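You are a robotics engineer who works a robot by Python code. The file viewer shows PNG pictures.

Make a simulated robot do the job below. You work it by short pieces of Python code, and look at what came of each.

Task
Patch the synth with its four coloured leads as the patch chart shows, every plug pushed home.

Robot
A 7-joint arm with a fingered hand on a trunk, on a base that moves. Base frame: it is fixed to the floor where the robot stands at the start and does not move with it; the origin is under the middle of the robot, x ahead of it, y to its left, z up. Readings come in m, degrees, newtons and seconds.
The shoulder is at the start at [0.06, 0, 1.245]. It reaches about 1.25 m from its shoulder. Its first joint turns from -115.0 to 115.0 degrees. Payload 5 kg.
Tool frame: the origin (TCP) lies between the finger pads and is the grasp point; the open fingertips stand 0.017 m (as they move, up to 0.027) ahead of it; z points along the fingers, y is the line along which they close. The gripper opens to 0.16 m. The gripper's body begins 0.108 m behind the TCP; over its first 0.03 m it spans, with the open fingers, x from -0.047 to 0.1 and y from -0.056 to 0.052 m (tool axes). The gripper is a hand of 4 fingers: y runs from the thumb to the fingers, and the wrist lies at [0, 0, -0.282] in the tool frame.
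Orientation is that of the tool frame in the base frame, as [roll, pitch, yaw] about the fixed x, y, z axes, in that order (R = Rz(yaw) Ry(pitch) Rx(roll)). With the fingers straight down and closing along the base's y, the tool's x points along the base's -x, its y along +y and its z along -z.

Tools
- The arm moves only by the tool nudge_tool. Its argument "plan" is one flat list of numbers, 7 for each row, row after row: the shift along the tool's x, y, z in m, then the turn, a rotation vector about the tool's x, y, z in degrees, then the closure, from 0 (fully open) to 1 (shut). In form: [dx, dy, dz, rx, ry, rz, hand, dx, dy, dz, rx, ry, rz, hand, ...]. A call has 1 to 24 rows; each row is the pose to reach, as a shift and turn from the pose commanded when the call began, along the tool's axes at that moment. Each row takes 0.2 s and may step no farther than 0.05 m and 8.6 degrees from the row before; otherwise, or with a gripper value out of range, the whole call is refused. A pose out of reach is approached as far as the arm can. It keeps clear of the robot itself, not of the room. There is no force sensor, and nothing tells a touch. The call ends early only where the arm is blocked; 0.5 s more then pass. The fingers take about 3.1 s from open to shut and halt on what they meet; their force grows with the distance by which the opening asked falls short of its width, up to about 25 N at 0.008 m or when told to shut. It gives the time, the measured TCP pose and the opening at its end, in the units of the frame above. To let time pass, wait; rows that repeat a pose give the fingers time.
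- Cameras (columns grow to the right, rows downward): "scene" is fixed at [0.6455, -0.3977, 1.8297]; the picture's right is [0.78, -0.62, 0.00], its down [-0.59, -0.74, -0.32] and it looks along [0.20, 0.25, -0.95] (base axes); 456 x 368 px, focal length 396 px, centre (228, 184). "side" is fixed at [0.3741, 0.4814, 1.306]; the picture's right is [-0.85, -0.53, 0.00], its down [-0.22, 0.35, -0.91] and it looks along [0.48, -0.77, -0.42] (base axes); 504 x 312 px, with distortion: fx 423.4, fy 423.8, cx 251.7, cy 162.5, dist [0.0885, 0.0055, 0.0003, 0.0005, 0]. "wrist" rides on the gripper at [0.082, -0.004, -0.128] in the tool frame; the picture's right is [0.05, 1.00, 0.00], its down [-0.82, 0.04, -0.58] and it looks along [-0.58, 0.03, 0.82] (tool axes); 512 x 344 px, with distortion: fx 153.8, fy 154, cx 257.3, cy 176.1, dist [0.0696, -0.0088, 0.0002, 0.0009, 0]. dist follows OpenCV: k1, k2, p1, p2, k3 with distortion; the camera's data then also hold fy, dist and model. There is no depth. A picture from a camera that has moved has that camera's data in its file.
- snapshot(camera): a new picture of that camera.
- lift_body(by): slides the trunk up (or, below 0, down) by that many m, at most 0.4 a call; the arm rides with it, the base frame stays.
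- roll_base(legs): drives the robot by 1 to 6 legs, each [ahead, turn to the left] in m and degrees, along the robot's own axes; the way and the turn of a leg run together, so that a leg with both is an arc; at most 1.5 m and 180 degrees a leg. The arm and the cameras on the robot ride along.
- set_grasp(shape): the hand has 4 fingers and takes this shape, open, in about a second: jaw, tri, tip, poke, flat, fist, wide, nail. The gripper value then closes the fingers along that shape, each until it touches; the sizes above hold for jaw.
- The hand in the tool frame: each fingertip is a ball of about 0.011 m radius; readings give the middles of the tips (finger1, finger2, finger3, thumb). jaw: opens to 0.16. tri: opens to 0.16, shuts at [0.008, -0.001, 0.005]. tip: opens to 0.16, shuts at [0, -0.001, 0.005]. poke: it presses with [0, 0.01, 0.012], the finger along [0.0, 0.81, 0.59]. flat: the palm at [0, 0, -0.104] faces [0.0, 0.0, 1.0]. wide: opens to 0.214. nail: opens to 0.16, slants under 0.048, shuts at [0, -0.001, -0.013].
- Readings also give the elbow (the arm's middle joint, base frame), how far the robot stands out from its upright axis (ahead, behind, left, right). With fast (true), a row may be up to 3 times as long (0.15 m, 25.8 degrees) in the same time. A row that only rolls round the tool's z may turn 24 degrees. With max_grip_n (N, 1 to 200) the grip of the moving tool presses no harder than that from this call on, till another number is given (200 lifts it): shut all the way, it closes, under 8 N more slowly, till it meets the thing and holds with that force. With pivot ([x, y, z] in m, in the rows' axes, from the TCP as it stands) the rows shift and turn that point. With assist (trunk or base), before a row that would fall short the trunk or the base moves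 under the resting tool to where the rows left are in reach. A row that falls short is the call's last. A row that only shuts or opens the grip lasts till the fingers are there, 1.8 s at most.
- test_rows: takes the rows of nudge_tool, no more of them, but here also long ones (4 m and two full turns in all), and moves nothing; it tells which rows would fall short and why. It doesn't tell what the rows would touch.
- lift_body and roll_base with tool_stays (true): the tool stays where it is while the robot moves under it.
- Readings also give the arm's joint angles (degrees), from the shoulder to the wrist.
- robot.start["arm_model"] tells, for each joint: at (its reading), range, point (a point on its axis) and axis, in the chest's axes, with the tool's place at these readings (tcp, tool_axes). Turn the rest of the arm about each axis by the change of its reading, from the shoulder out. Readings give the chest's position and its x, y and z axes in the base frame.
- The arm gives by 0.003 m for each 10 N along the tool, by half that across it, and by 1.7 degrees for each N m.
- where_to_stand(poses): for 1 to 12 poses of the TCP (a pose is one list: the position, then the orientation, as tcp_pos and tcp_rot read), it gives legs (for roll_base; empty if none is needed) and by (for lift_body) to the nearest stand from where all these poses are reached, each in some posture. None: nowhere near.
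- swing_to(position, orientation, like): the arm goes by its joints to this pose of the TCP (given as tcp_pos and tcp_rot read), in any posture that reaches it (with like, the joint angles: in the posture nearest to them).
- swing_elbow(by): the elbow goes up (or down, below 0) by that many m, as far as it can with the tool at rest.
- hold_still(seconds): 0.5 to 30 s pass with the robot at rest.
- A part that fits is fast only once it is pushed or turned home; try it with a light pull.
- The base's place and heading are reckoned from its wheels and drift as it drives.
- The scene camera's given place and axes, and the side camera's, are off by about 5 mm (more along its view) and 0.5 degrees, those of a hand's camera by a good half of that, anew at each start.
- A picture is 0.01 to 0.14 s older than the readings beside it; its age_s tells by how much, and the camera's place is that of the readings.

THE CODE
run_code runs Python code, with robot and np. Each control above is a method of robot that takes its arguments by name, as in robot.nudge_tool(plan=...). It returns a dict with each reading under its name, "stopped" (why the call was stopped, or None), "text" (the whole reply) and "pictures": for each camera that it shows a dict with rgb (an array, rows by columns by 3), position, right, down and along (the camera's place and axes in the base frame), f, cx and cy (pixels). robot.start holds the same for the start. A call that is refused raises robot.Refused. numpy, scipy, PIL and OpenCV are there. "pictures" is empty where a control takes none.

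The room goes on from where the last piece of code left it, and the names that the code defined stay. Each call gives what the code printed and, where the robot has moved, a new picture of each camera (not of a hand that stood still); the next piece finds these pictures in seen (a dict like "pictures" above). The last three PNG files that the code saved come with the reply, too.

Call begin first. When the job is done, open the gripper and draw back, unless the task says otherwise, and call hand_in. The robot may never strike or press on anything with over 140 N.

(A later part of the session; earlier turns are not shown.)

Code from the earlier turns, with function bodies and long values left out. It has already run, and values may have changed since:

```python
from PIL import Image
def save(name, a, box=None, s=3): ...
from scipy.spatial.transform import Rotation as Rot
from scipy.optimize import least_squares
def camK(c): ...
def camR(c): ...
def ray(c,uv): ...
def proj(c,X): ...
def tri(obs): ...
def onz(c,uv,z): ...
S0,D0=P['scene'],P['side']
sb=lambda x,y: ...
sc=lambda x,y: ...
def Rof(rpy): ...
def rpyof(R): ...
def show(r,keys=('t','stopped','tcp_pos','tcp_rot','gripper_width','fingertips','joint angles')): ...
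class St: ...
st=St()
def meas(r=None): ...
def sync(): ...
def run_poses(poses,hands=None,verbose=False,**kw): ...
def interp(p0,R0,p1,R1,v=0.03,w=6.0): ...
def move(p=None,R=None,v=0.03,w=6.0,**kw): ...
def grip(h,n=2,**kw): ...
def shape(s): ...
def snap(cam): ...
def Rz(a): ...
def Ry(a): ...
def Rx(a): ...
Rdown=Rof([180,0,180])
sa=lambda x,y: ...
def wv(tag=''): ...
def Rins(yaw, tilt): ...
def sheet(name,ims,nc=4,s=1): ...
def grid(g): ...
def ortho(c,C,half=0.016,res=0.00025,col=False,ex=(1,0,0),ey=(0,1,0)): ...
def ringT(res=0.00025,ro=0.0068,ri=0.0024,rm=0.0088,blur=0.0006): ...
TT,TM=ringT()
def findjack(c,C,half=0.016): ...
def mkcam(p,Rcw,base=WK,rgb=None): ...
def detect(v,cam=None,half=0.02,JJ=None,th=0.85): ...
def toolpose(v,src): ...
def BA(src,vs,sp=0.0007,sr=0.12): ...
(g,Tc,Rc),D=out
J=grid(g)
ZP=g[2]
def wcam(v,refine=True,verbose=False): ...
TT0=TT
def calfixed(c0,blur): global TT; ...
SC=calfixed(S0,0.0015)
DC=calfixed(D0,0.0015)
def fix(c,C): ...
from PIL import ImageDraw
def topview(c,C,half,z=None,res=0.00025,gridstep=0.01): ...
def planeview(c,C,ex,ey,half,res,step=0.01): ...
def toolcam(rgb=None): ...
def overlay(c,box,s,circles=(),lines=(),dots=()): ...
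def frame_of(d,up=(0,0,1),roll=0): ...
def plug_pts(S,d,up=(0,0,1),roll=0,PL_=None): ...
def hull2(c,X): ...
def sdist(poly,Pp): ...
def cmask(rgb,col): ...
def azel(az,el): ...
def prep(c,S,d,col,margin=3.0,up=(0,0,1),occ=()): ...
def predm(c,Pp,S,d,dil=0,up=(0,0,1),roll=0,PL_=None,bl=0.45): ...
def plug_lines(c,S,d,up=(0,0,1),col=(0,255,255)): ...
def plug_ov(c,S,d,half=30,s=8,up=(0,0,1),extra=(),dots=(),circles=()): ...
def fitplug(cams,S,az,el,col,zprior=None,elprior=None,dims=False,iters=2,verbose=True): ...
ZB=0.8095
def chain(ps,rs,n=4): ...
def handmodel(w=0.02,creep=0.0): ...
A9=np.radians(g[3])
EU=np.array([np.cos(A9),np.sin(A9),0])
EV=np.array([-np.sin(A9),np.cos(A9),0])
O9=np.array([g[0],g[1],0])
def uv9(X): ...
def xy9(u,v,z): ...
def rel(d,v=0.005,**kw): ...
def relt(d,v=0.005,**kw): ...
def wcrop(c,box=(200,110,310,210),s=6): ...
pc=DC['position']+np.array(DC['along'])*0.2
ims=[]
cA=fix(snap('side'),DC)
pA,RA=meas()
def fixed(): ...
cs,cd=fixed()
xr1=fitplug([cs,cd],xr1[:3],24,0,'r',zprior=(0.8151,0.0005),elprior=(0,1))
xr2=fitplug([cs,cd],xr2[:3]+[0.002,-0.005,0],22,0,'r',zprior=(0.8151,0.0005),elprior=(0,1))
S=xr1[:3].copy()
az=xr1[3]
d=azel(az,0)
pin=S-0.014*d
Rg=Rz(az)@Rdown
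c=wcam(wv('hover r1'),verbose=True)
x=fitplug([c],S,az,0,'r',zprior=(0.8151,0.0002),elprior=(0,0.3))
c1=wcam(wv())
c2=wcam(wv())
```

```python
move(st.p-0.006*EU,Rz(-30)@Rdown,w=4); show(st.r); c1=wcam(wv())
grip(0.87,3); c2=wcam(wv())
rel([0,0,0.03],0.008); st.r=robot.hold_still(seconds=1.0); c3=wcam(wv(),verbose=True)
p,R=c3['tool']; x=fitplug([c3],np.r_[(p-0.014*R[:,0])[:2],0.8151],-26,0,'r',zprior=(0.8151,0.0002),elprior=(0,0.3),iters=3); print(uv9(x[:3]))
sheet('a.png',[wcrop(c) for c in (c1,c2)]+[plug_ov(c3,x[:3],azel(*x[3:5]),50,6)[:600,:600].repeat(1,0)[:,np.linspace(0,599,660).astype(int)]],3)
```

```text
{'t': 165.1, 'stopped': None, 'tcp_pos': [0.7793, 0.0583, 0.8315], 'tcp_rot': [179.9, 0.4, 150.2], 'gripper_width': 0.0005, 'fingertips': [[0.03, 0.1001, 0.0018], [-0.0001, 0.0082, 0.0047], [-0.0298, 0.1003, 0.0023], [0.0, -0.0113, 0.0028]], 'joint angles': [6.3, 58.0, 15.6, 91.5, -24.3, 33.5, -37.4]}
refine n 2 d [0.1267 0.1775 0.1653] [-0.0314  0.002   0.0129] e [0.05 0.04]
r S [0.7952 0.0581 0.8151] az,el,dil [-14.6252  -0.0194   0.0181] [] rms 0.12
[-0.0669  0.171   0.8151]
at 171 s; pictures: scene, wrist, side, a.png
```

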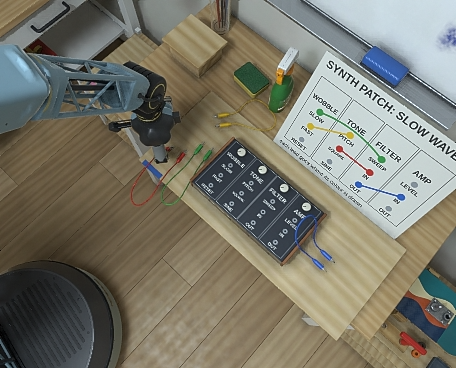

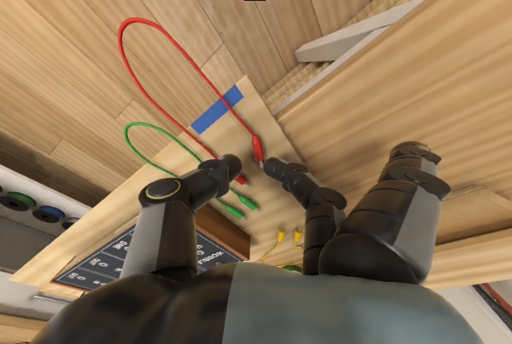

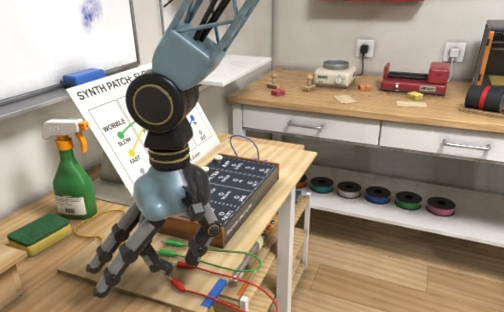

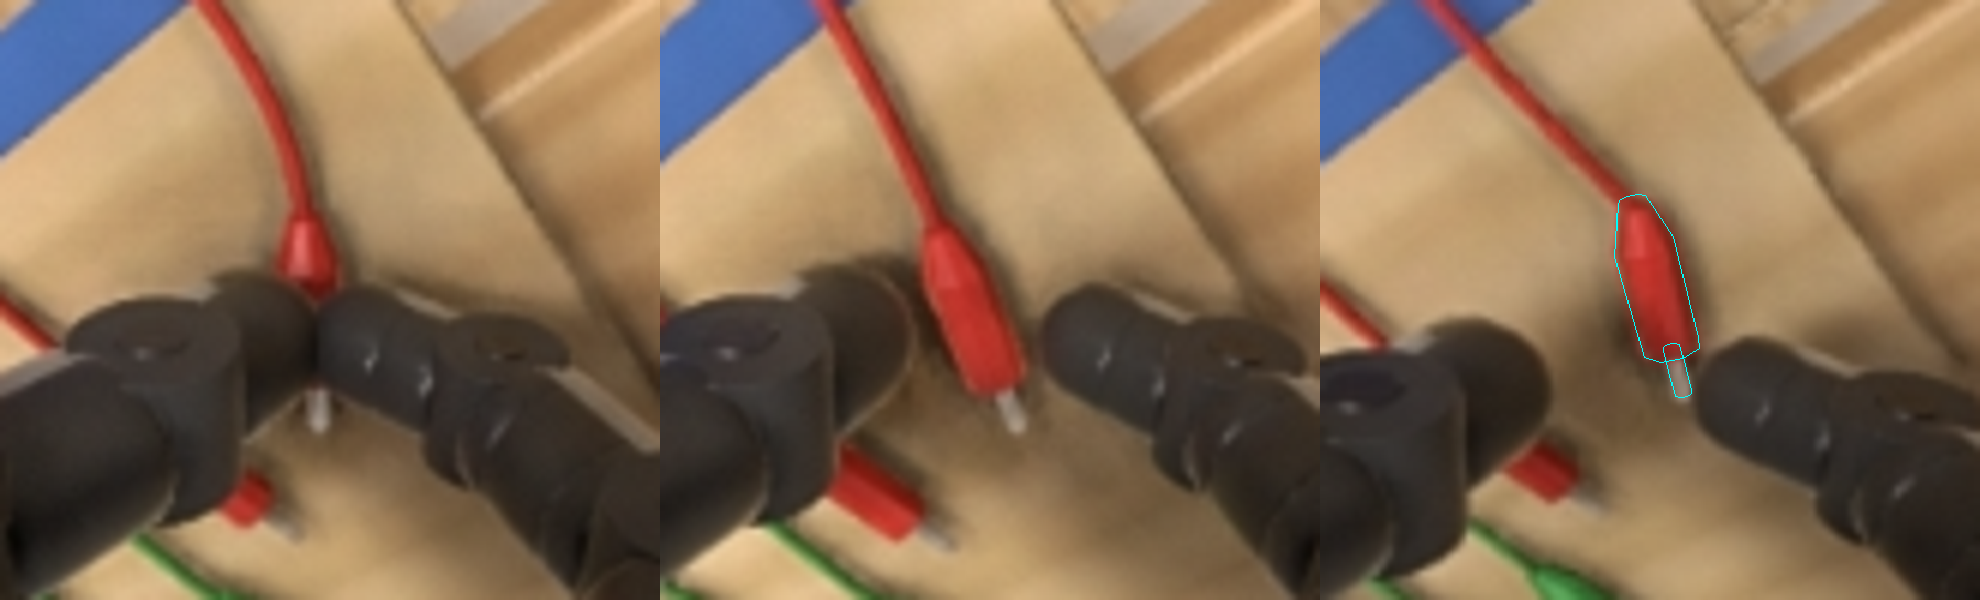

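```python
rel([0,0,0.04],0.02); move([0.70,0.02,0.93],Rz(0)@Rdown); c4=wcam(wv(),verbose=True); cs,cd=fixed()
x=fitplug([c3,c4,cd],x[:3],x[3],0,'r',iters=3); print(uv9(x[:3]))
x4=fitplug([c4,cd],x[:3],x[3],0,'r',iters=3); print(uv9(x4[:3]))
sheet('a.png',[plug_ov(c,x4[:3],azel(*x4[3:5]),40,6) for c in (c3,c4,cd)],3)
```

```text
refine n 4 d [-0.1067 -0.3358  0.4454] [-0.0687 -0.0227 -0.043 ] e [0.04 0.04 0.11 0.08]
r S [0.7952 0.0583 0.8156] az,el,dil [-13.7955   2.8055  -0.4515] [] rms 0.279
[-0.0668  0.1712  0.8156]
r S [0.799  0.0579 0.8161] az,el,dil [ 4.7398 28.1393 -1.1914] [] rms 0.294
[-0.0631  0.1702  0.8161]
at 173 s; pictures: scene, wrist, side, a.png
```

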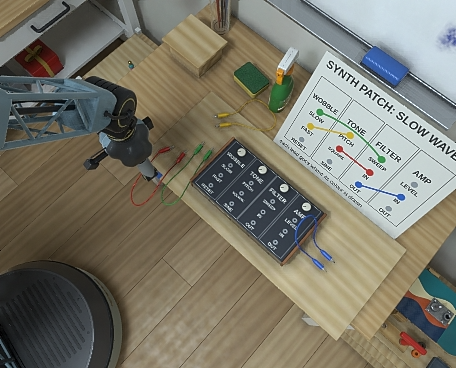

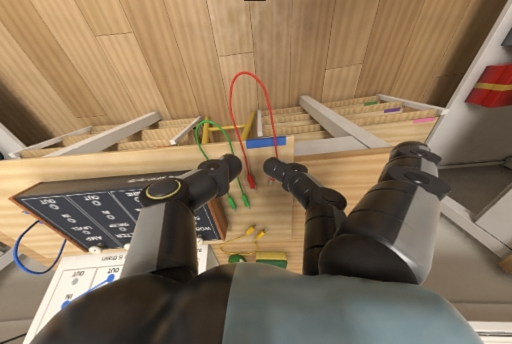

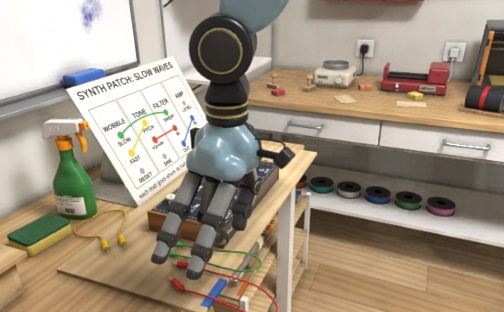

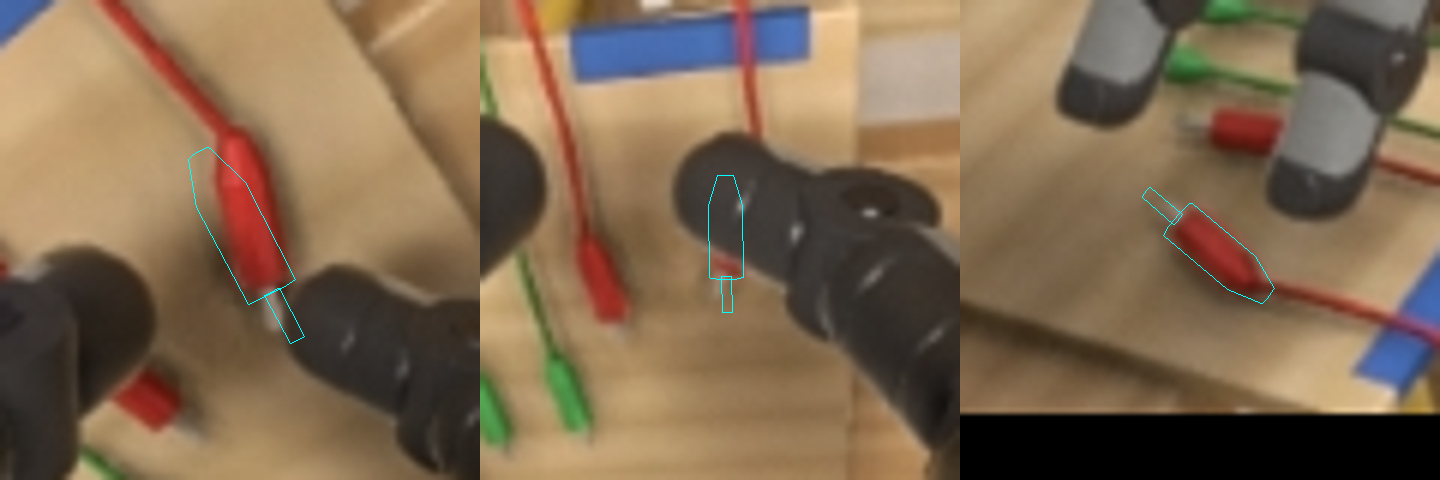

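```python
x=fitplug([c3,cd],x[:3],x[3],0,'r',iters=3); print(uv9(x[:3]))
sheet('a.png',[plug_ov(c,x[:3],azel(*x[3:5]),40,6) for c in (c3,cd)],3)
```

```text
r S [0.7951 0.0579 0.8143] az,el,dil [-15.034   -2.3117  -0.0738] [] rms 0.121
[-0.067   0.1709  0.8143]
at 173 s; pictures: a.png
```

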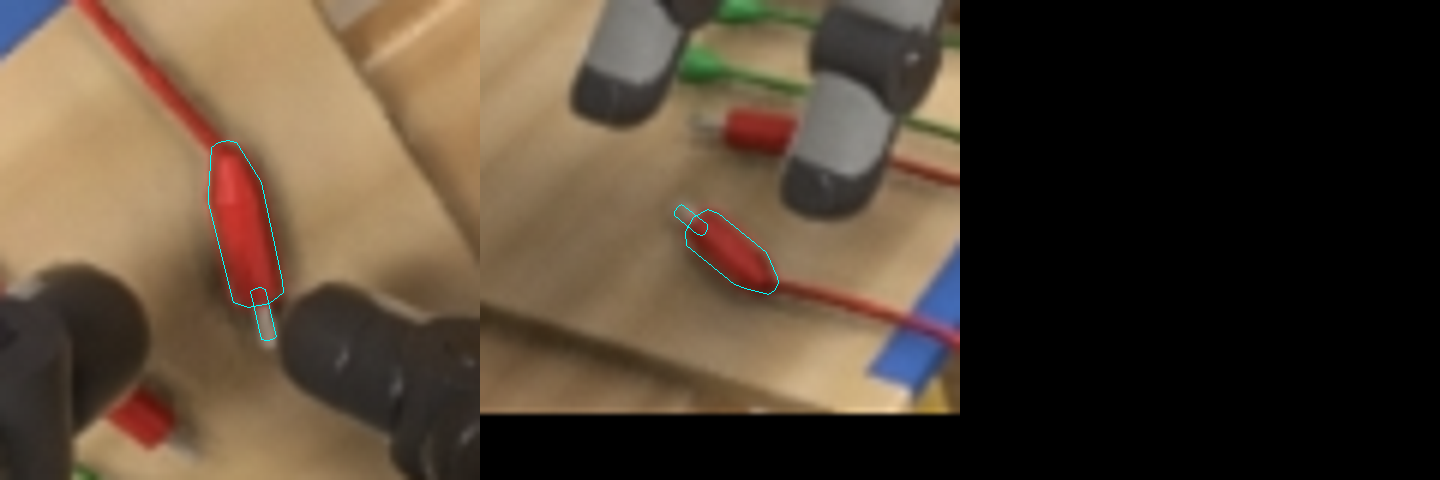

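```python
def sdbox(Pu,lo,hi):
    lo=np.array(lo);hi=np.array(hi); q=np.maximum(lo-Pu,Pu-hi); return np.linalg.norm(np.maximum(q,0),axis=1)+np.minimum(q.max(1),0)
plugged={}
def env(X):
    U=uv9(X); d={}
    d['board']=sdbox(U,(-0.149,-0.489,0.8035),(0.149,0.212,ZB))
    d['bench']=sdbox(U,(-0.093,-0.7,0.0),(0.45,0.6,0.8045))
    d['synth']=np.minimum(sdbox(U,(-0.106,-0.271,ZB),(0.066,0.049,ZP)),np.minimum(sdbox(U,(-0.106,0.039,ZB),(0.066,0.049,ZP+0.002)),sdbox(U,(-0.106,-0.271,ZB),(0.066,-0.261,ZP+0.002))))
    d['knob']=np.min([sdbox(U,(0.033,-0.074*c-0.009,ZP),(0.051,-0.074*c+0.009,0.870)) for c in range(4)],0)
    n=np.array([-np.sin(np.radians(60)),0,np.cos(np.radians(60))]); t=np.array([np.cos(np.radians(60)),0,np.sin(np.radians(60))]); Q=U-np.array([0.152,0,0.807])
    d['chart']=sdbox(np.c_[Q@t,U[:,1],Q@n],(0,-0.447,-0.1),(0.30,-0.025,0))
    d['bottle']=sdbox(U,(0.20,0.0,0.8),(0.30,0.075,1.025))
    d['sponge']=sdbox(U,(0.21,0.095,0.8),(0.29,0.2,0.835))
    d['box']=sdbox(U,(0.15,0.255,0.8),(0.28,0.42,0.88))
    if plugged: d['plugs']=np.min([sdbox(U,uv9(J[k])-[0.006,0.006,0],uv9(J[k])+[0.006,0.006,0.036]) for k in plugged],0)
    return d
def clear(p,R,w=0.02,creep=0.0,pr=True,lim=0.02):
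    out={}
    for k,(C,r) in handmodel(w,creep).items():
        e=env(p+C@R.T); b=min(e,key=lambda n:(e[n]-r).min()); out[k]=(round(float((e[b]-r).min())*1000,1),b)
    if pr: print({k:v for k,v in out.items() if v[0]<lim*1000})
    return out
def Rpick(az,th,roll=0):
    """pin along azimuth az; fingers lean th from vertical toward it; camera on top. roll>0 lifts the idle side"""
    return Rz(az)@Rx(-roll)@Ry(-th)@Rz(180)@Rdown
PINCH=np.array([0,-0.0003,0.005])
def pickpose(S,az,th,s=0.017,roll=0,hgt=0.0113):
    R=Rpick(az,th,roll); c=np.array(S)-s*azel(az,0); c[2]=S[2]-0.0056+hgt; return c-R@PINCH,R
print(Rpick(0,70))
xr1=np.r_[0.7952,0.0581,0.8151,-14.8,0,0]
for th in (60,65,70,75):
    for roll in (0,-3):
        p,R=pickpose(xr1[:3],xr1[3],th,roll=roll); print(th,roll); clear(p,R); clear(p,R,0.008,1.0)
def test(poses):
    plan=[]
    for p,R in poses: plan+=list(st.R.T@(p-st.p))+list(Rot.from_matrix(st.R.T@R).as_rotvec(degrees=True))+[st.h]
    return robot.test_rows(plan=[float(x) for x in plan])['text']
p,R=pickpose(xr1[:3],xr1[3],70)
Rm=Rz(-15)@Ry(-70)@Rdown
print(test([(np.array([0.68,0.08,1.0]),Rm),(np.array([0.68,0.08,1.0]),Rm@Rz(90)),(np.array([0.68,0.08,1.0]),Rm@Rz(179)),(p+[0,0,0.05],R),(p,R)]))
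show(st.r)
```

```text
[[ 0.342  -0.      0.9397]
 [-0.     -1.     -0.    ]
 [ 0.9397 -0.     -0.342 ]]
60 0
{'thumbtip': (-0.5, 'board'), 'fingtip': (0.5, 'board'), 'thumb': (7.3, 'board'), 'fing': (6.3, 'board'), 'idle3': (2.0, 'board')}
{'thumbtip': (-0.5, 'board'), 'fingtip': (0.5, 'board'), 'thumb': (6.8, 'board'), 'fing': (6.3, 'board'), 'idle3': (-11.3, 'board')}
60 -3
{'thumbtip': (0.7, 'board'), 'fingtip': (-0.6, 'board'), 'thumb': (9.0, 'board'), 'fing': (4.3, 'board'), 'idle3': (2.9, 'board')}
{'thumbtip': (0.3, 'board'), 'fingtip': (-0.3, 'board'), 'thumb': (8.3, 'board'), 'fing': (4.7, 'board'), 'idle3': (-9.2, 'board')}
65 0
{'thumbtip': (-0.6, 'board'), 'fingtip': (0.6, 'board'), 'thumb': (6.1, 'board'), 'fing': (5.3, 'board'), 'idle3': (0.8, 'board')}
{'thumbtip': (-0.6, 'board'), 'fingtip': (0.6, 'board'), 'thumb': (5.5, 'board'), 'fing': (5.3, 'board'), 'idle3': (-10.9, 'board')}
65 -3
{'thumbtip': (0.6, 'board'), 'fingtip': (-0.5, 'board'), 'thumb': (7.8, 'board'), 'fing': (3.3, 'board'), 'idle3': (3.1, 'board')}
{'thumbtip': (0.3, 'board'), 'fingtip': (-0.2, 'board'), 'thumb': (7.0, 'board'), 'fing': (3.6, 'board'), 'idle3': (-7.8, 'board')}
70 0
{'thumbtip': (-0.7, 'board'), 'fingtip': (0.7, 'board'), 'thumb': (4.8, 'board'), 'fing': (4.2, 'board'), 'idle3': (-0.0, 'board')}
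{'thumbtip': (-0.7, 'board'), 'fingtip': (0.7, 'board'), 'thumb': (4.1, 'board'), 'fing': (4.2, 'board'), 'idle3': (-9.0, 'board')}
70 -3
{'thumbtip': (0.5, 'board'), 'fingtip': (-0.4, 'board'), 'thumb': (6.5, 'board'), 'fing': (2.3, 'board'), 'idle3': (3.6, 'board')}
{'thumbtip': (0.2, 'board'), 'fingtip': (-0.1, 'board'), 'thumb': (5.7, 'board'), 'fing': (2.6, 'board'), 'idle3': (-6.4, 'board')}
75 0
{'thumbtip': (-0.7, 'board'), 'fingtip': (0.7, 'board'), 'thumb': (3.5, 'board'), 'fing': (3.2, 'board'), 'idle3': (-0.2, 'board')}
{'thumbtip': (-0.7, 'board'), 'fingtip': (0.7, 'board'), 'thumb': (2.7, 'board'), 'fing': (3.2, 'board'), 'idle3': (-7.8, 'board')}
75 -3
{'thumbtip': (0.4, 'board'), 'fingtip': (-0.3, 'board'), 'thumb': (5.2, 'board'), 'fing': (1.2, 'board'), 'idle3': (4.4, 'board')}
{'thumbtip': (0.1, 'board'), 'fingtip': (-0.0, 'board'), 'thumb': (4.2, 'board'), 'fing': (1.5, 'board'), 'idle3': (-3.6, 'board')}
every row is in reach
fingertips at the last pose, as now bent (base frame): [[0.738, -0.056, 0.857], [0.774, 0.042, 0.821], [0.718, -0.052, 0.8], [0.783, 0.085, 0.822]]
{'t': 173.4, 'stopped': None, 'tcp_pos': [0.6992, 0.019, 0.9315], 'tcp_rot': [-180.0, 0.0, -179.8], 'gripper_width': 0.0223, 'fingertips': [[0.0295, 0.1247, -0.0156], [-0.001, 0.0203, 0.0057], [-0.0298, 0.1242, -0.0151], [0.0, -0.0243, 0.0044]], 'joint angles': [17.1, 44.8, 24.5, 107.3, -31.1, 34.5, -62.8]}
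at 173 s; pictures: scene, wrist, side
```

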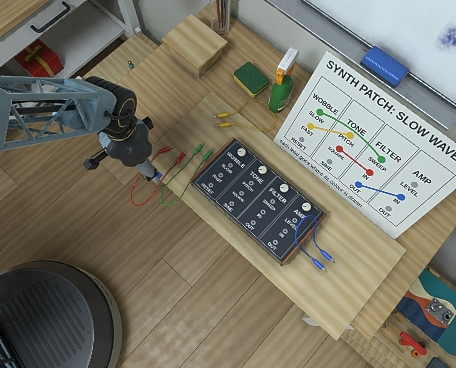

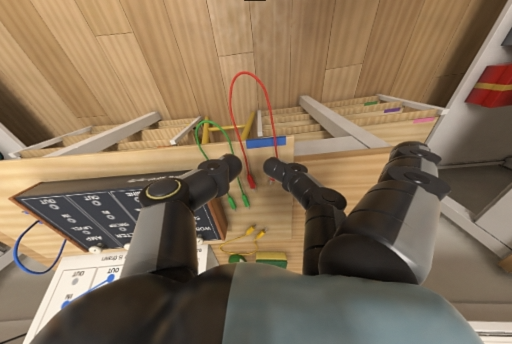

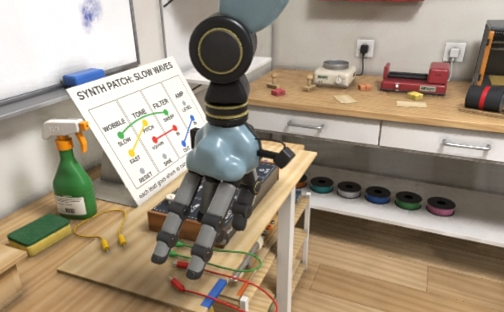

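```python
grip(0.87,1,max_grip_n=200)
Rm=Rz(-18)@Ry(-45)@Rdown
move([0.68,0.08,1.02],Rm); show(st.r,('joint angles',))
move(None,Rm@Rz(90),w=8); move(None,Rm@Rz(179),w=8); show(st.r,('joint angles',))
p,R=pickpose(xr1[:3],-18,70,roll=-1.5); clear(p,R)
move(p+[0,0,0.10],R); move(p+[0,0,0.04],R,v=0.015); st.r=robot.hold_still(seconds=0.5); show(st.r)
c=wcam(wv('hover'),verbose=True)
x=fitplug([c],xr1[:3],xr1[3],0,'r',zprior=(0.8151,0.0002),elprior=(0,0.3))
print('tool err',c['tool'][0]-st.p, Rot.from_matrix(c['tool'][1]@st.R.T).as_rotvec(degrees=True))
save('a.png',plug_ov(c,x[:3],azel(*x[3:5]),60,7),None,1)
```

```text
{'joint angles': [-64.9, 46.2, -55.1, 134.5, -12.0, -19.6, -28.2]}
{'joint angles': [-27.3, 30.7, -10.1, 134.4, 45.2, -30.1, 78.9]}
{'thumbtip': (-0.1, 'board'), 'fingtip': (0.1, 'board'), 'thumb': (5.9, 'board'), 'fing': (3.3, 'board'), 'idle3': (5.8, 'board')}
{'t': 186.3, 'stopped': None, 'tcp_pos': [0.7731, 0.0655, 0.8642], 'tcp_rot': [-175.3, -69.6, -22.4], 'gripper_width': 0.0223, 'fingertips': [[0.0295, 0.1247, -0.0156], [-0.001, 0.0203, 0.0057], [-0.0298, 0.1242, -0.0151], [0.0, -0.0243, 0.0044]], 'joint angles': [-24.5, 64.5, -7.5, 119.4, 35.6, -68.7, 99.9]}
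refine n 7 d [ 0.0253 -1.0195 -0.2034] [ 0.0445 -0.0207 -0.0211] e [0.13 0.05 0.02 0.18 0.06 0.1  0.11]
r S [0.7946 0.0584 0.8151] az,el,dil [-15.1163  -0.0299   0.1302] [] rms 0.138
tool err [-0.0013 -0.0009  0.0012] [ 0.2421  0.2406 -0.049 ]
at 186 s; pictures: scene, wrist, side, a.png
```

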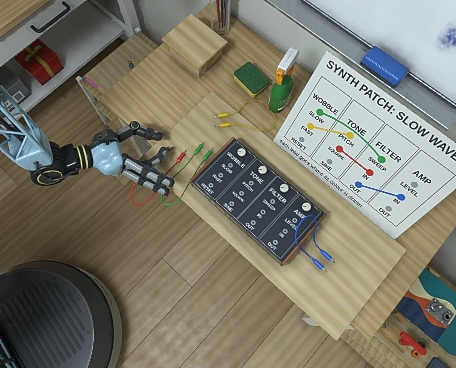

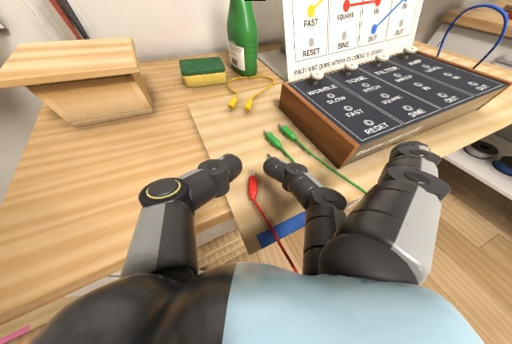

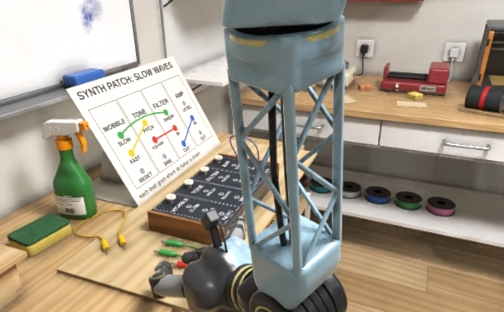

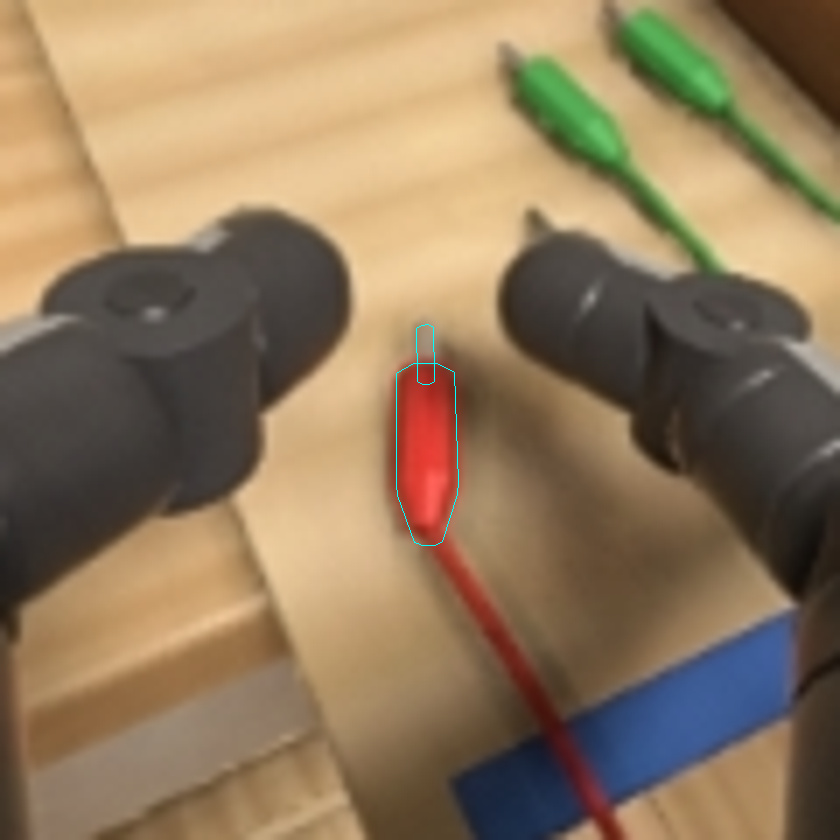

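```python
S=np.array([0.7949,0.0583,0.8151]); az=-15.0
p,R=pickpose(S,az,70,roll=-1.5); R=Rpick(-17,70,-1.5)
err=c['tool'][0]-st.p
move(p-err+[0,0,0.008],R,v=0.008); st.r=robot.hold_still(seconds=0.5)
c=wcam(wv('hover'),verbose=True); err=c['tool'][0]-st.p; print(err)
x=fitplug([c],S,az,0,'r',zprior=(0.8151,0.0002),elprior=(0,0.3))
p,_=pickpose(x[:3],x[3],70,roll=-1.5)
move(p-err+[0,0,-0.0005],R,v=0.003); st.r=robot.hold_still(seconds=0.5); show(st.r)
c2=wcam(wv('down'),verbose=True); print(c2['tool'][0]-p)
sheet('a.png',[plug_ov(cc,x[:3],azel(*x[3:5]),45,7) for cc in (c,c2)],2)
```

```text
refine n 5 d [ 0.5508 -0.1357  0.321 ] [ 0.0255 -0.036   0.0205] e [0.12 0.04 0.02 0.02 0.07]
[-0.0001 -0.0003  0.0001]
r S [0.7944 0.0583 0.8151] az,el,dil [-14.7319  -0.0602   0.1948] [] rms 0.167
{'t': 190.2, 'stopped': None, 'tcp_pos': [0.773, 0.0635, 0.8234], 'tcp_rot': [-175.5, -69.7, -21.3], 'gripper_width': 0.0223, 'fingertips': [[0.0295, 0.1247, -0.0156], [-0.001, 0.0203, 0.0057], [-0.0304, 0.1246, -0.0149], [0.0, -0.0243, 0.0044]], 'joint angles': [-24.4, 69.7, -7.7, 116.4, 34.4, -70.3, 101.6]}
refine n 5 d [ 0.3959 -0.4113 -0.1603] [ 0.0281 -0.0134  0.0136] e [0.15 0.03 0.02 0.04 0.12]
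[ 0.0001 -0.0006  0.0001]
at 190 s; pictures: scene, wrist, side, a.png
```

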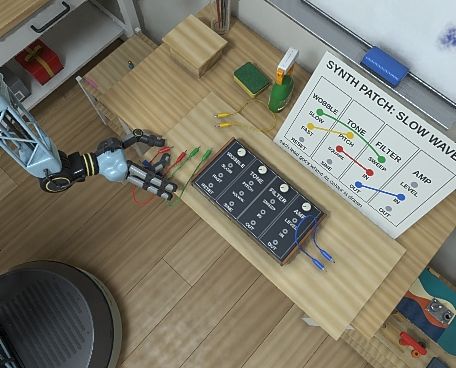

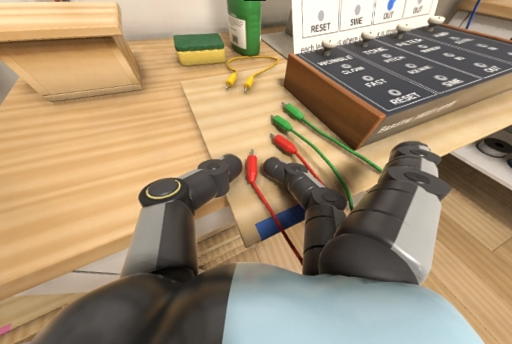

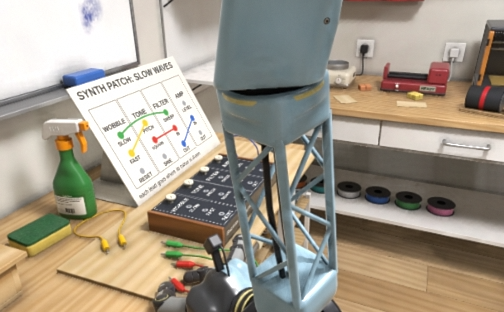

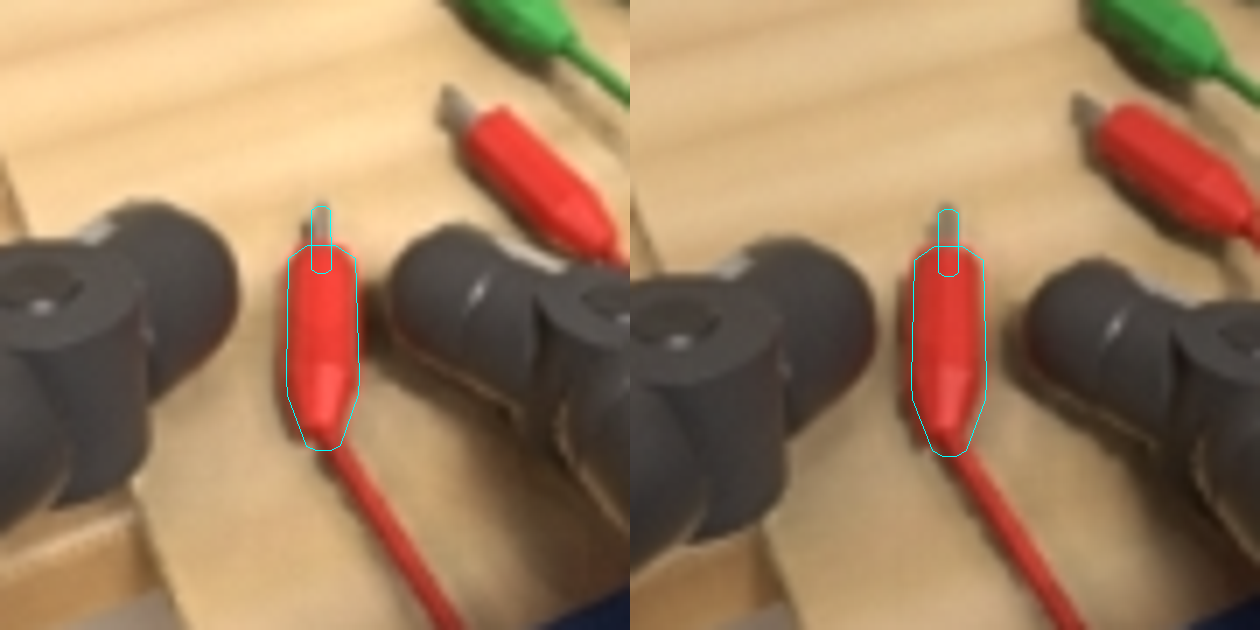

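```python
rel([0,0,-0.001])
grip(0.92,2); grip(0.96,3); show(st.r); c1=wcam(wv(),verbose=True)
rel([0,0,0.012],0.003); st.r=robot.hold_still(seconds=1.0); show(st.r); c2=wcam(wv())
sheet('a.png',[wcrop(c) for c in (c1,c2)],2)
```

```text
{'t': 193.3, 'stopped': None, 'tcp_pos': [0.7721, 0.0628, 0.8224], 'tcp_rot': [-173.9, -69.6, -23.2], 'gripper_width': 0.0102, 'fingertips': [[0.0296, 0.0949, 0.0035], [-0.0004, 0.0111, 0.0032], [-0.03, 0.1083, -0.0038], [-0.0005, -0.0168, 0.0026]], 'joint angles': [-24.2, 69.8, -7.4, 116.3, 34.7, -70.5, 102.0]}
refine n 4 d [ 0.0988 -0.0322 -0.0862] [ 0.0047 -0.0193 -0.0018] e [0.03 0.04 0.13 0.11]
{'t': 196.6, 'stopped': None, 'tcp_pos': [0.7727, 0.0629, 0.8333], 'tcp_rot': [-175.8, -70.0, -21.0], 'gripper_width': 0.0071, 'fingertips': [[0.0299, 0.1239, -0.0154], [-0.0004, 0.0141, 0.0053], [-0.0297, 0.1233, -0.0128], [-0.0001, -0.0167, 0.005]], 'joint angles': [-24.4, 68.5, -7.7, 117.3, 34.5, -70.4, 101.2]}
at 197 s; pictures: scene, wrist, side, a.png
```

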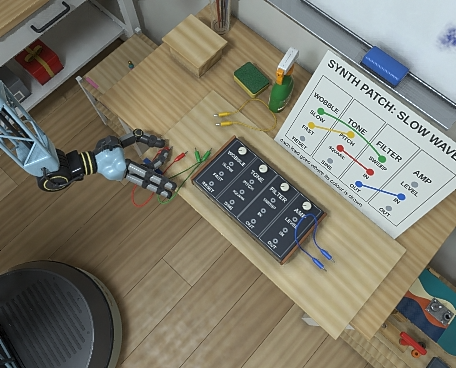

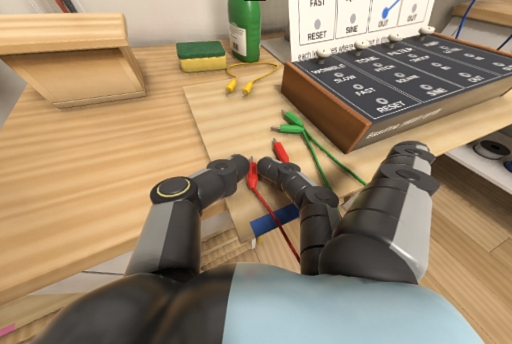

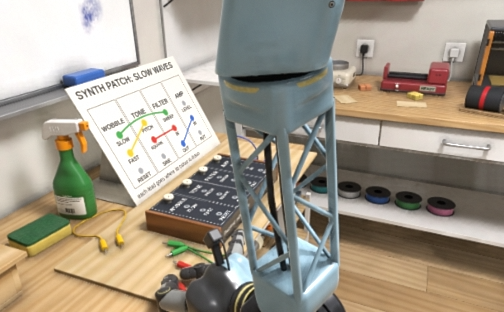

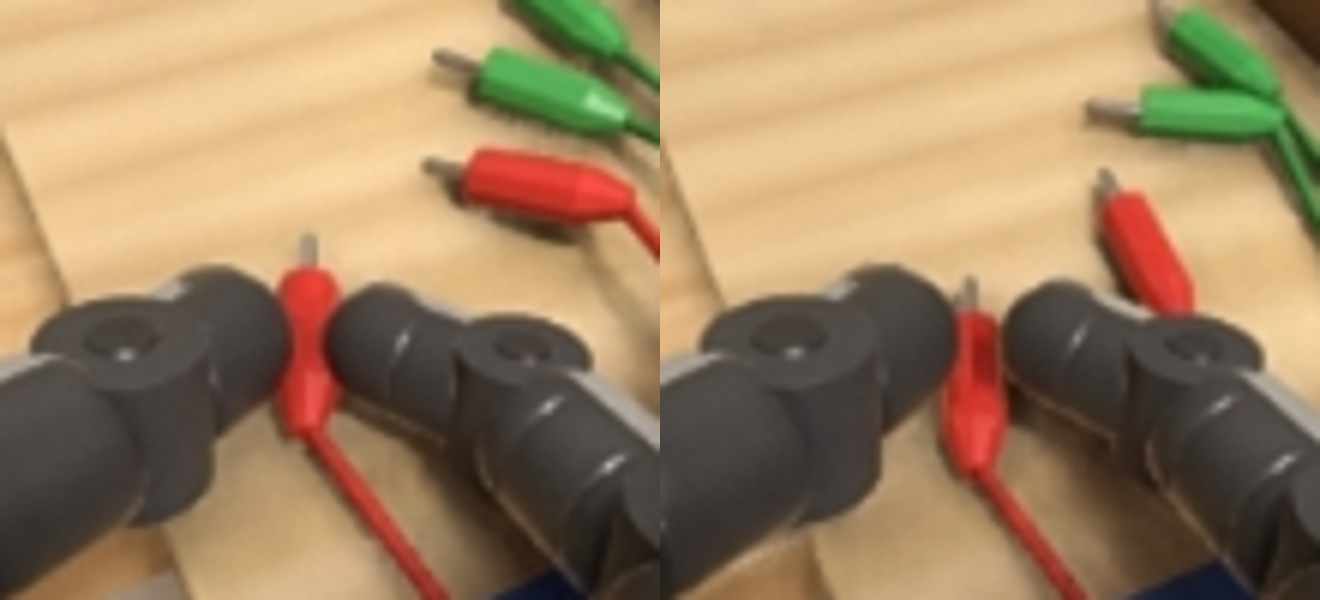

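```python
grip(0.87,2); rel([0,0,0.05],0.01); move(st.p+[-0.08,0.05,0.10])
cs,cd=fixed()
def measure_grid(cams,blur=0.0015,half=0.022,th=0.6):
    global TT
    obs=[]
    for c in cams:
        TT,_=ringT(blur=blur if c['f']>200 else 0.0006); o=detect(c,c,half,th=th if c['f']>200 else 0.85); obs.append(o)
    TT=TT0
    def f(x):
        JJ=grid([x[0],x[1],g[2],x[2],g[4],g[5]]); return np.concatenate([(proj(c,np.array([JJ[k] for k in o]))-np.array([o[k] for k in o])).ravel() for c,o in zip(cams,obs) if len(o)>1])
    s=least_squares(f,[g[0],g[1],g[3]],loss='soft_l1',f_scale=0.1,x_scale=[0.001,0.001,0.3]); print([len(o) for o in obs],s.x,'delta',(s.x[:2]-g[:2])*1000,s.x[2]-g[3],'rms',np.sqrt((s.fun**2).mean()),'max',abs(s.fun).max()); return s.x
gx=measure_grid([cs,cd])
save('a.png',np.concatenate([S0['rgb'][40:350,100:440],cs['rgb'][40:350,100:440]],1),None,2.6)
```

```text
[12, 8] [ 0.8922 -0.0983  8.4816] delta [4.1929 2.0269] -0.5117361771419109 rms 0.036758690808577354 max 0.08111128921115096
at 201 s; pictures: scene, wrist, side, a.png
```

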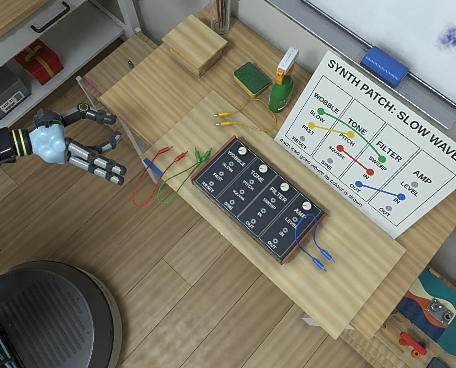

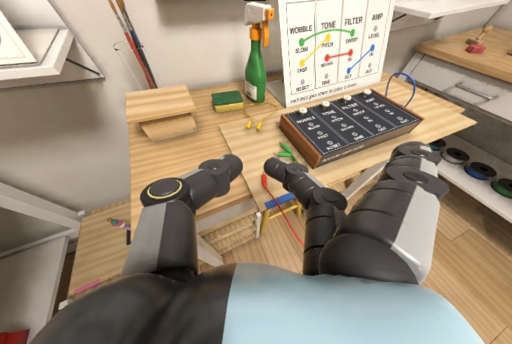

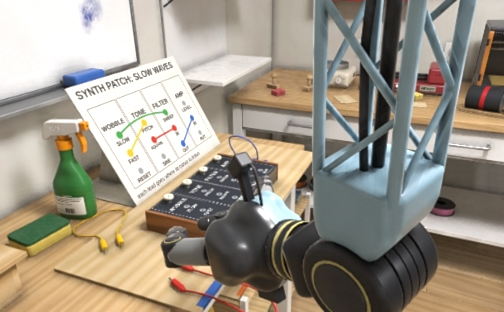

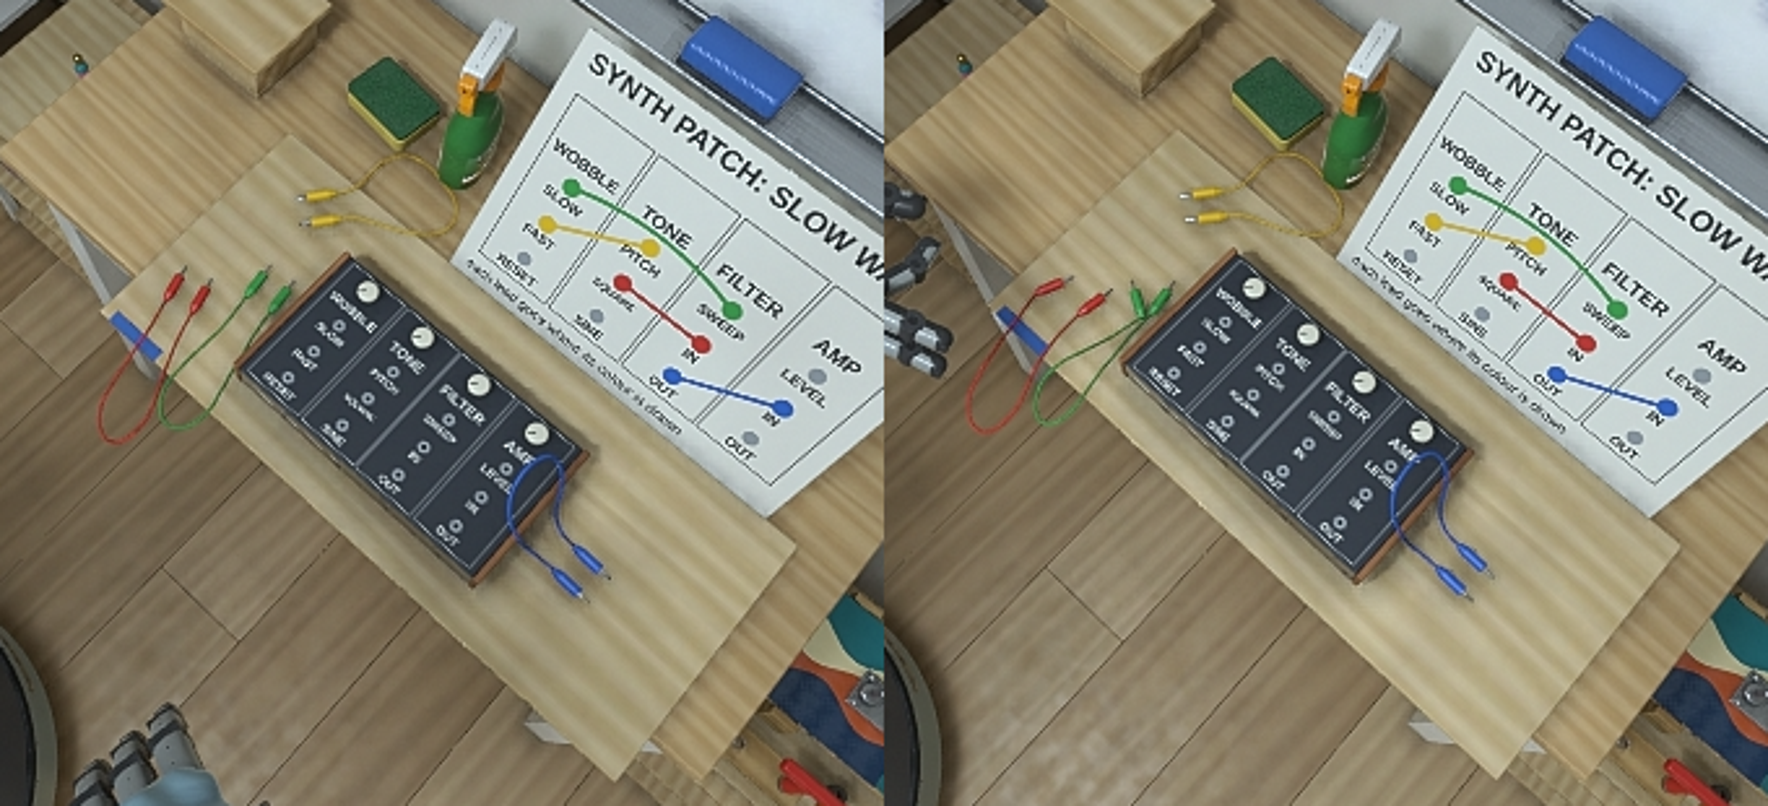

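```python
O9_0,EU_0,EV_0=O9.copy(),EU.copy(),EV.copy()
def setgrid(gx):
    global J,O9,EU,EV,A9
    g[0],g[1],g[3]=gx; J=grid(g); A9=np.radians(g[3]); EU=np.array([np.cos(A9),np.sin(A9),0]); EV=np.array([-np.sin(A9),np.cos(A9),0]); O9=np.array([g[0],g[1],0])
setgrid(gx)
def env(X):
    U=uv9(X); V=np.stack([(X-O9_0)@EU_0,(X-O9_0)@EV_0,X[...,2]],-1); d={}
    d['board']=sdbox(U,(-0.149,-0.489,0.8035),(0.149,0.212,ZB))
    d['bench']=sdbox(V,(-0.093,-0.7,0.0),(0.45,0.45,0.8045))
    d['synth']=np.minimum(sdbox(U,(-0.106,-0.271,ZB),(0.066,0.049,ZP)),np.minimum(sdbox(U,(-0.106,0.039,ZB),(0.066,0.049,ZP+0.002)),sdbox(U,(-0.106,-0.271,ZB),(0.066,-0.261,ZP+0.002))))
    d['knob']=np.min([sdbox(U,(0.033,-0.074*c-0.009,ZP),(0.051,-0.074*c+0.009,0.870)) for c in range(4)],0)
    n=np.array([-np.sin(np.radians(60)),0,np.cos(np.radians(60))]); t=np.array([np.cos(np.radians(60)),0,np.sin(np.radians(60))]); Q=V-np.array([0.152,0,0.807])
    d['chart']=sdbox(np.c_[Q@t,V[:,1],Q@n],(0,-0.447,-0.1),(0.30,-0.025,0))
    d['bottle']=sdbox(V,(0.20,0.0,0.8),(0.30,0.075,1.025))
    d['sponge']=sdbox(V,(0.21,0.095,0.8),(0.29,0.2,0.835))
    d['box']=sdbox(V,(0.15,0.255,0.8),(0.28,0.42,0.88))
    if plugged: d['plugs']=np.min([sdbox(U,uv9(J[k])-[0.006,0.006,0],uv9(J[k])+[0.006,0.006,0.036]) for k in plugged],0)
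    return d
# back to fingers-down, camera toward the robot
move([0.68,0.10,1.02],Rz(-18)@Ry(-45)@Rdown@Rz(179)); Rm=Rz(-18)@Ry(-45)@Rdown
move(None,Rm@Rz(90),w=8); move(None,Rm,w=8); move([0.72,0.08,1.0],Rz(8)@Rdown); grip(0.6,2)
move([0.86,0.06,0.90]); st.r=robot.hold_still(seconds=0.5); show(st.r,('joint angles',))
c=wcam(wv(),verbose=True)
def topuv(c,u,v,half,z=0.8151,res=0.00025,step=0.02):
    C=xy9(u,v,z); o,_=ortho(c,C,half,res,True,ex=-EV,ey=-EU); im=Image.fromarray(o); d=ImageDraw.Draw(im,'RGBA'); n=int(round(half/res))
    for x in np.arange(np.ceil((u-half)/step),np.floor((u+half)/step)+1)*step:
        w=n-(x-u)/res; d.line([(0,w),(2*n,w)],fill=(0,255,255,60)); d.text((1,w-10),'u%.2f'%x,fill=(0,0,255,255))
    for y in np.arange(np.ceil((v-half)/step),np.floor((v+half)/step)+1)*step:
        w=n-(y-v)/res; d.line([(w,0),(w,2*n)],fill=(0,255,255,60)); d.text((w+1,0),'v%.2f'%y,fill=(0,0,255,255))
    return np.array(im)
save('a.png',topuv(c,-0.05,0.13,0.12),None,1)
```

```text
{'joint angles': [2.5, 58.0, 11.1, 77.4, -12.9, 45.9, -85.6]}
refine n 5 d [ 0.4812 -0.0394 -0.3344] [0.0489 0.0117 0.0423] e [0.02 0.05 0.05 0.05 0.06]
at 215 s; pictures: scene, wrist, side, a.png
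```

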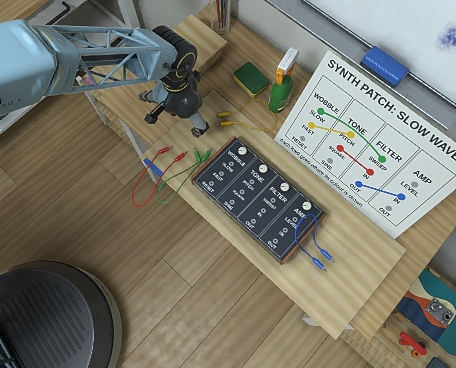

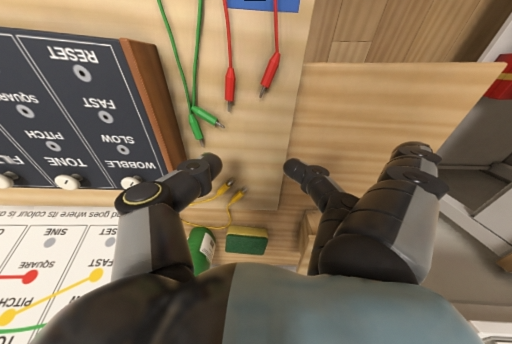

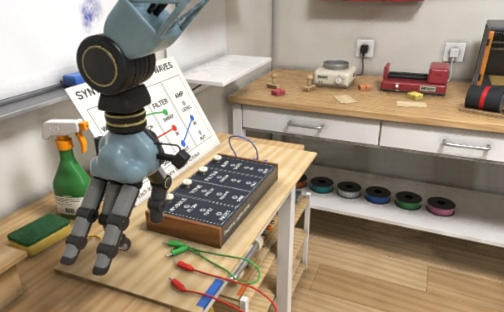

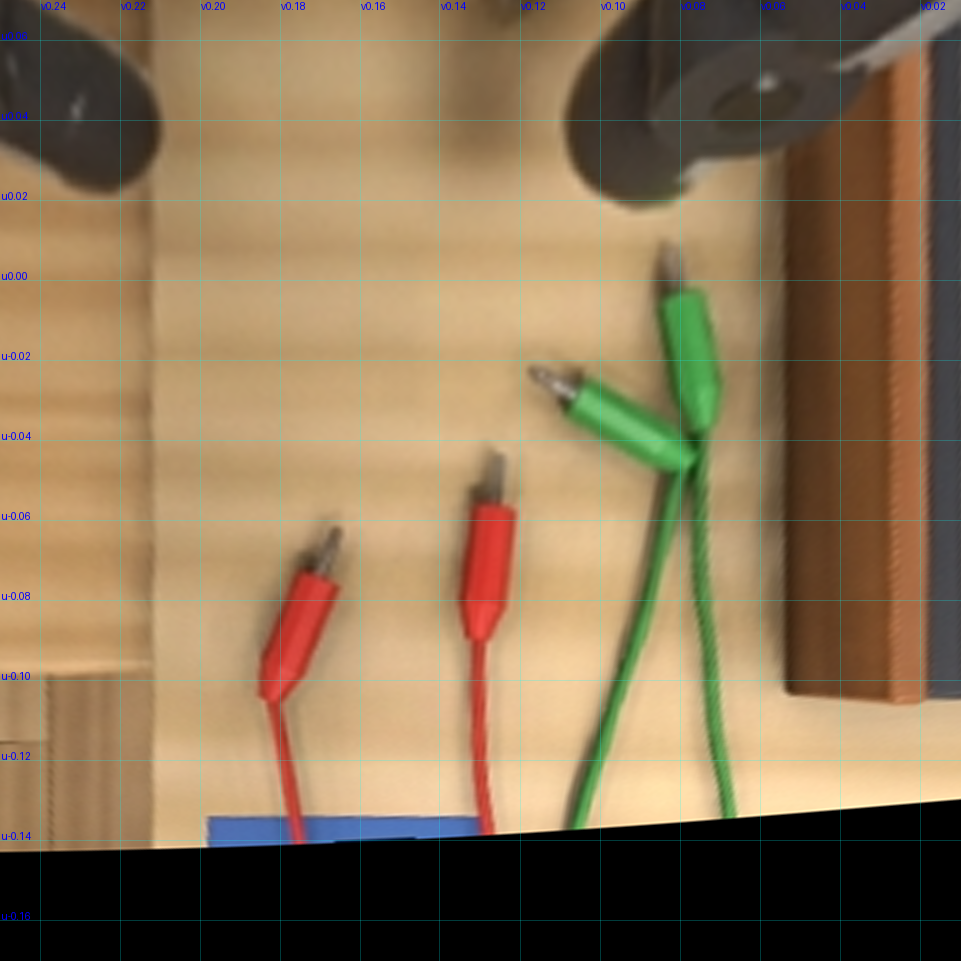

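```python
def azw(rel): return rel+g[3]
def lying(cams,u,v,rel,col,z=0.8151,show_=True):
    x=fitplug(cams,xy9(u,v,z),azw(rel),0,col,zprior=(z,0.0002),elprior=(0,0.3),iters=3); print('   uv',uv9(x[:3]),'rel',x[3]-g[3]); return x
xr1=lying([c],-0.074,0.17,-20,'r'); xr2=lying([c],-0.056,0.127,-5,'r')
def nailpose(S,az,sign=-1,s=0.012,roll=2.0):
    """sign=-1: tool x against the pin, idle fingers left; +1: tool x along the pin, idle fingers right"""
    R=Rz(az+(0 if sign<0 else 180))@Rx(roll)@Rdown
    p=np.array(S)-s*azel(S_az,0); p[2]=S[2]-0.0056-0.0003; return p,R
S_az=xr1[3]
p,R=nailpose(xr1[:3],xr1[3]-10); print(R, R@np.array([0,0.124,0]))
move(st.p+[-0.04,0,0.02]); shape('nail'); grip(1-0.022/0.16,2)
move(p+[0,0,0.06],R); move(p+[0,0,0.02],R,v=0.01); st.r=robot.hold_still(seconds=0.5); show(st.r)
c=wcam(wv(),verbose=True); err=c['tool'][0]-st.p; print(err)
save('a.png',plug_ov(c,xr1[:3],azel(*xr1[3:5]),70,6),None,1)
```

```text
r S [0.7936 0.0593 0.8151] az,el,dil [-12.8129  -0.0259  -0.005 ] [] rms 0.106
   uv [-0.0743  0.1704  0.8151] rel -21.29450258736962
r S [0.8172 0.0186 0.8151] az,el,dil [ 1.6565 -0.027  -0.057 ] [] rms 0.064
   uv [-0.0569  0.1267  0.8151] rel -6.8251336846421875
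[[-0.9218  0.3875  0.0135]
 [ 0.3877  0.9212  0.0322]
 [ 0.      0.0349 -0.9994]] [0.048  0.1142 0.0043]
{'t': 223.6, 'stopped': None, 'tcp_pos': [0.7813, 0.0611, 0.8302], 'tcp_rot': [177.9, 0.0, 157.1], 'gripper_width': 0.0218, 'fingertips': [[0.0297, 0.1241, -0.0142], [-0.0003, 0.0211, -0.0109], [-0.0303, 0.1217, -0.0132], [0.0001, -0.0234, -0.0136]], 'joint angles': [-0.8, 56.9, 4.8, 91.6, -4.1, 30.8, -60.2]}
refine n 3 d [ 0.12    0.036  -0.2186] [ 0.0201  0.0027 -0.0003] e [0.02 0.08 0.05]
[-0.0005 -0.0006  0.0008]
at 224 s; pictures: scene, wrist, side, a.png
```

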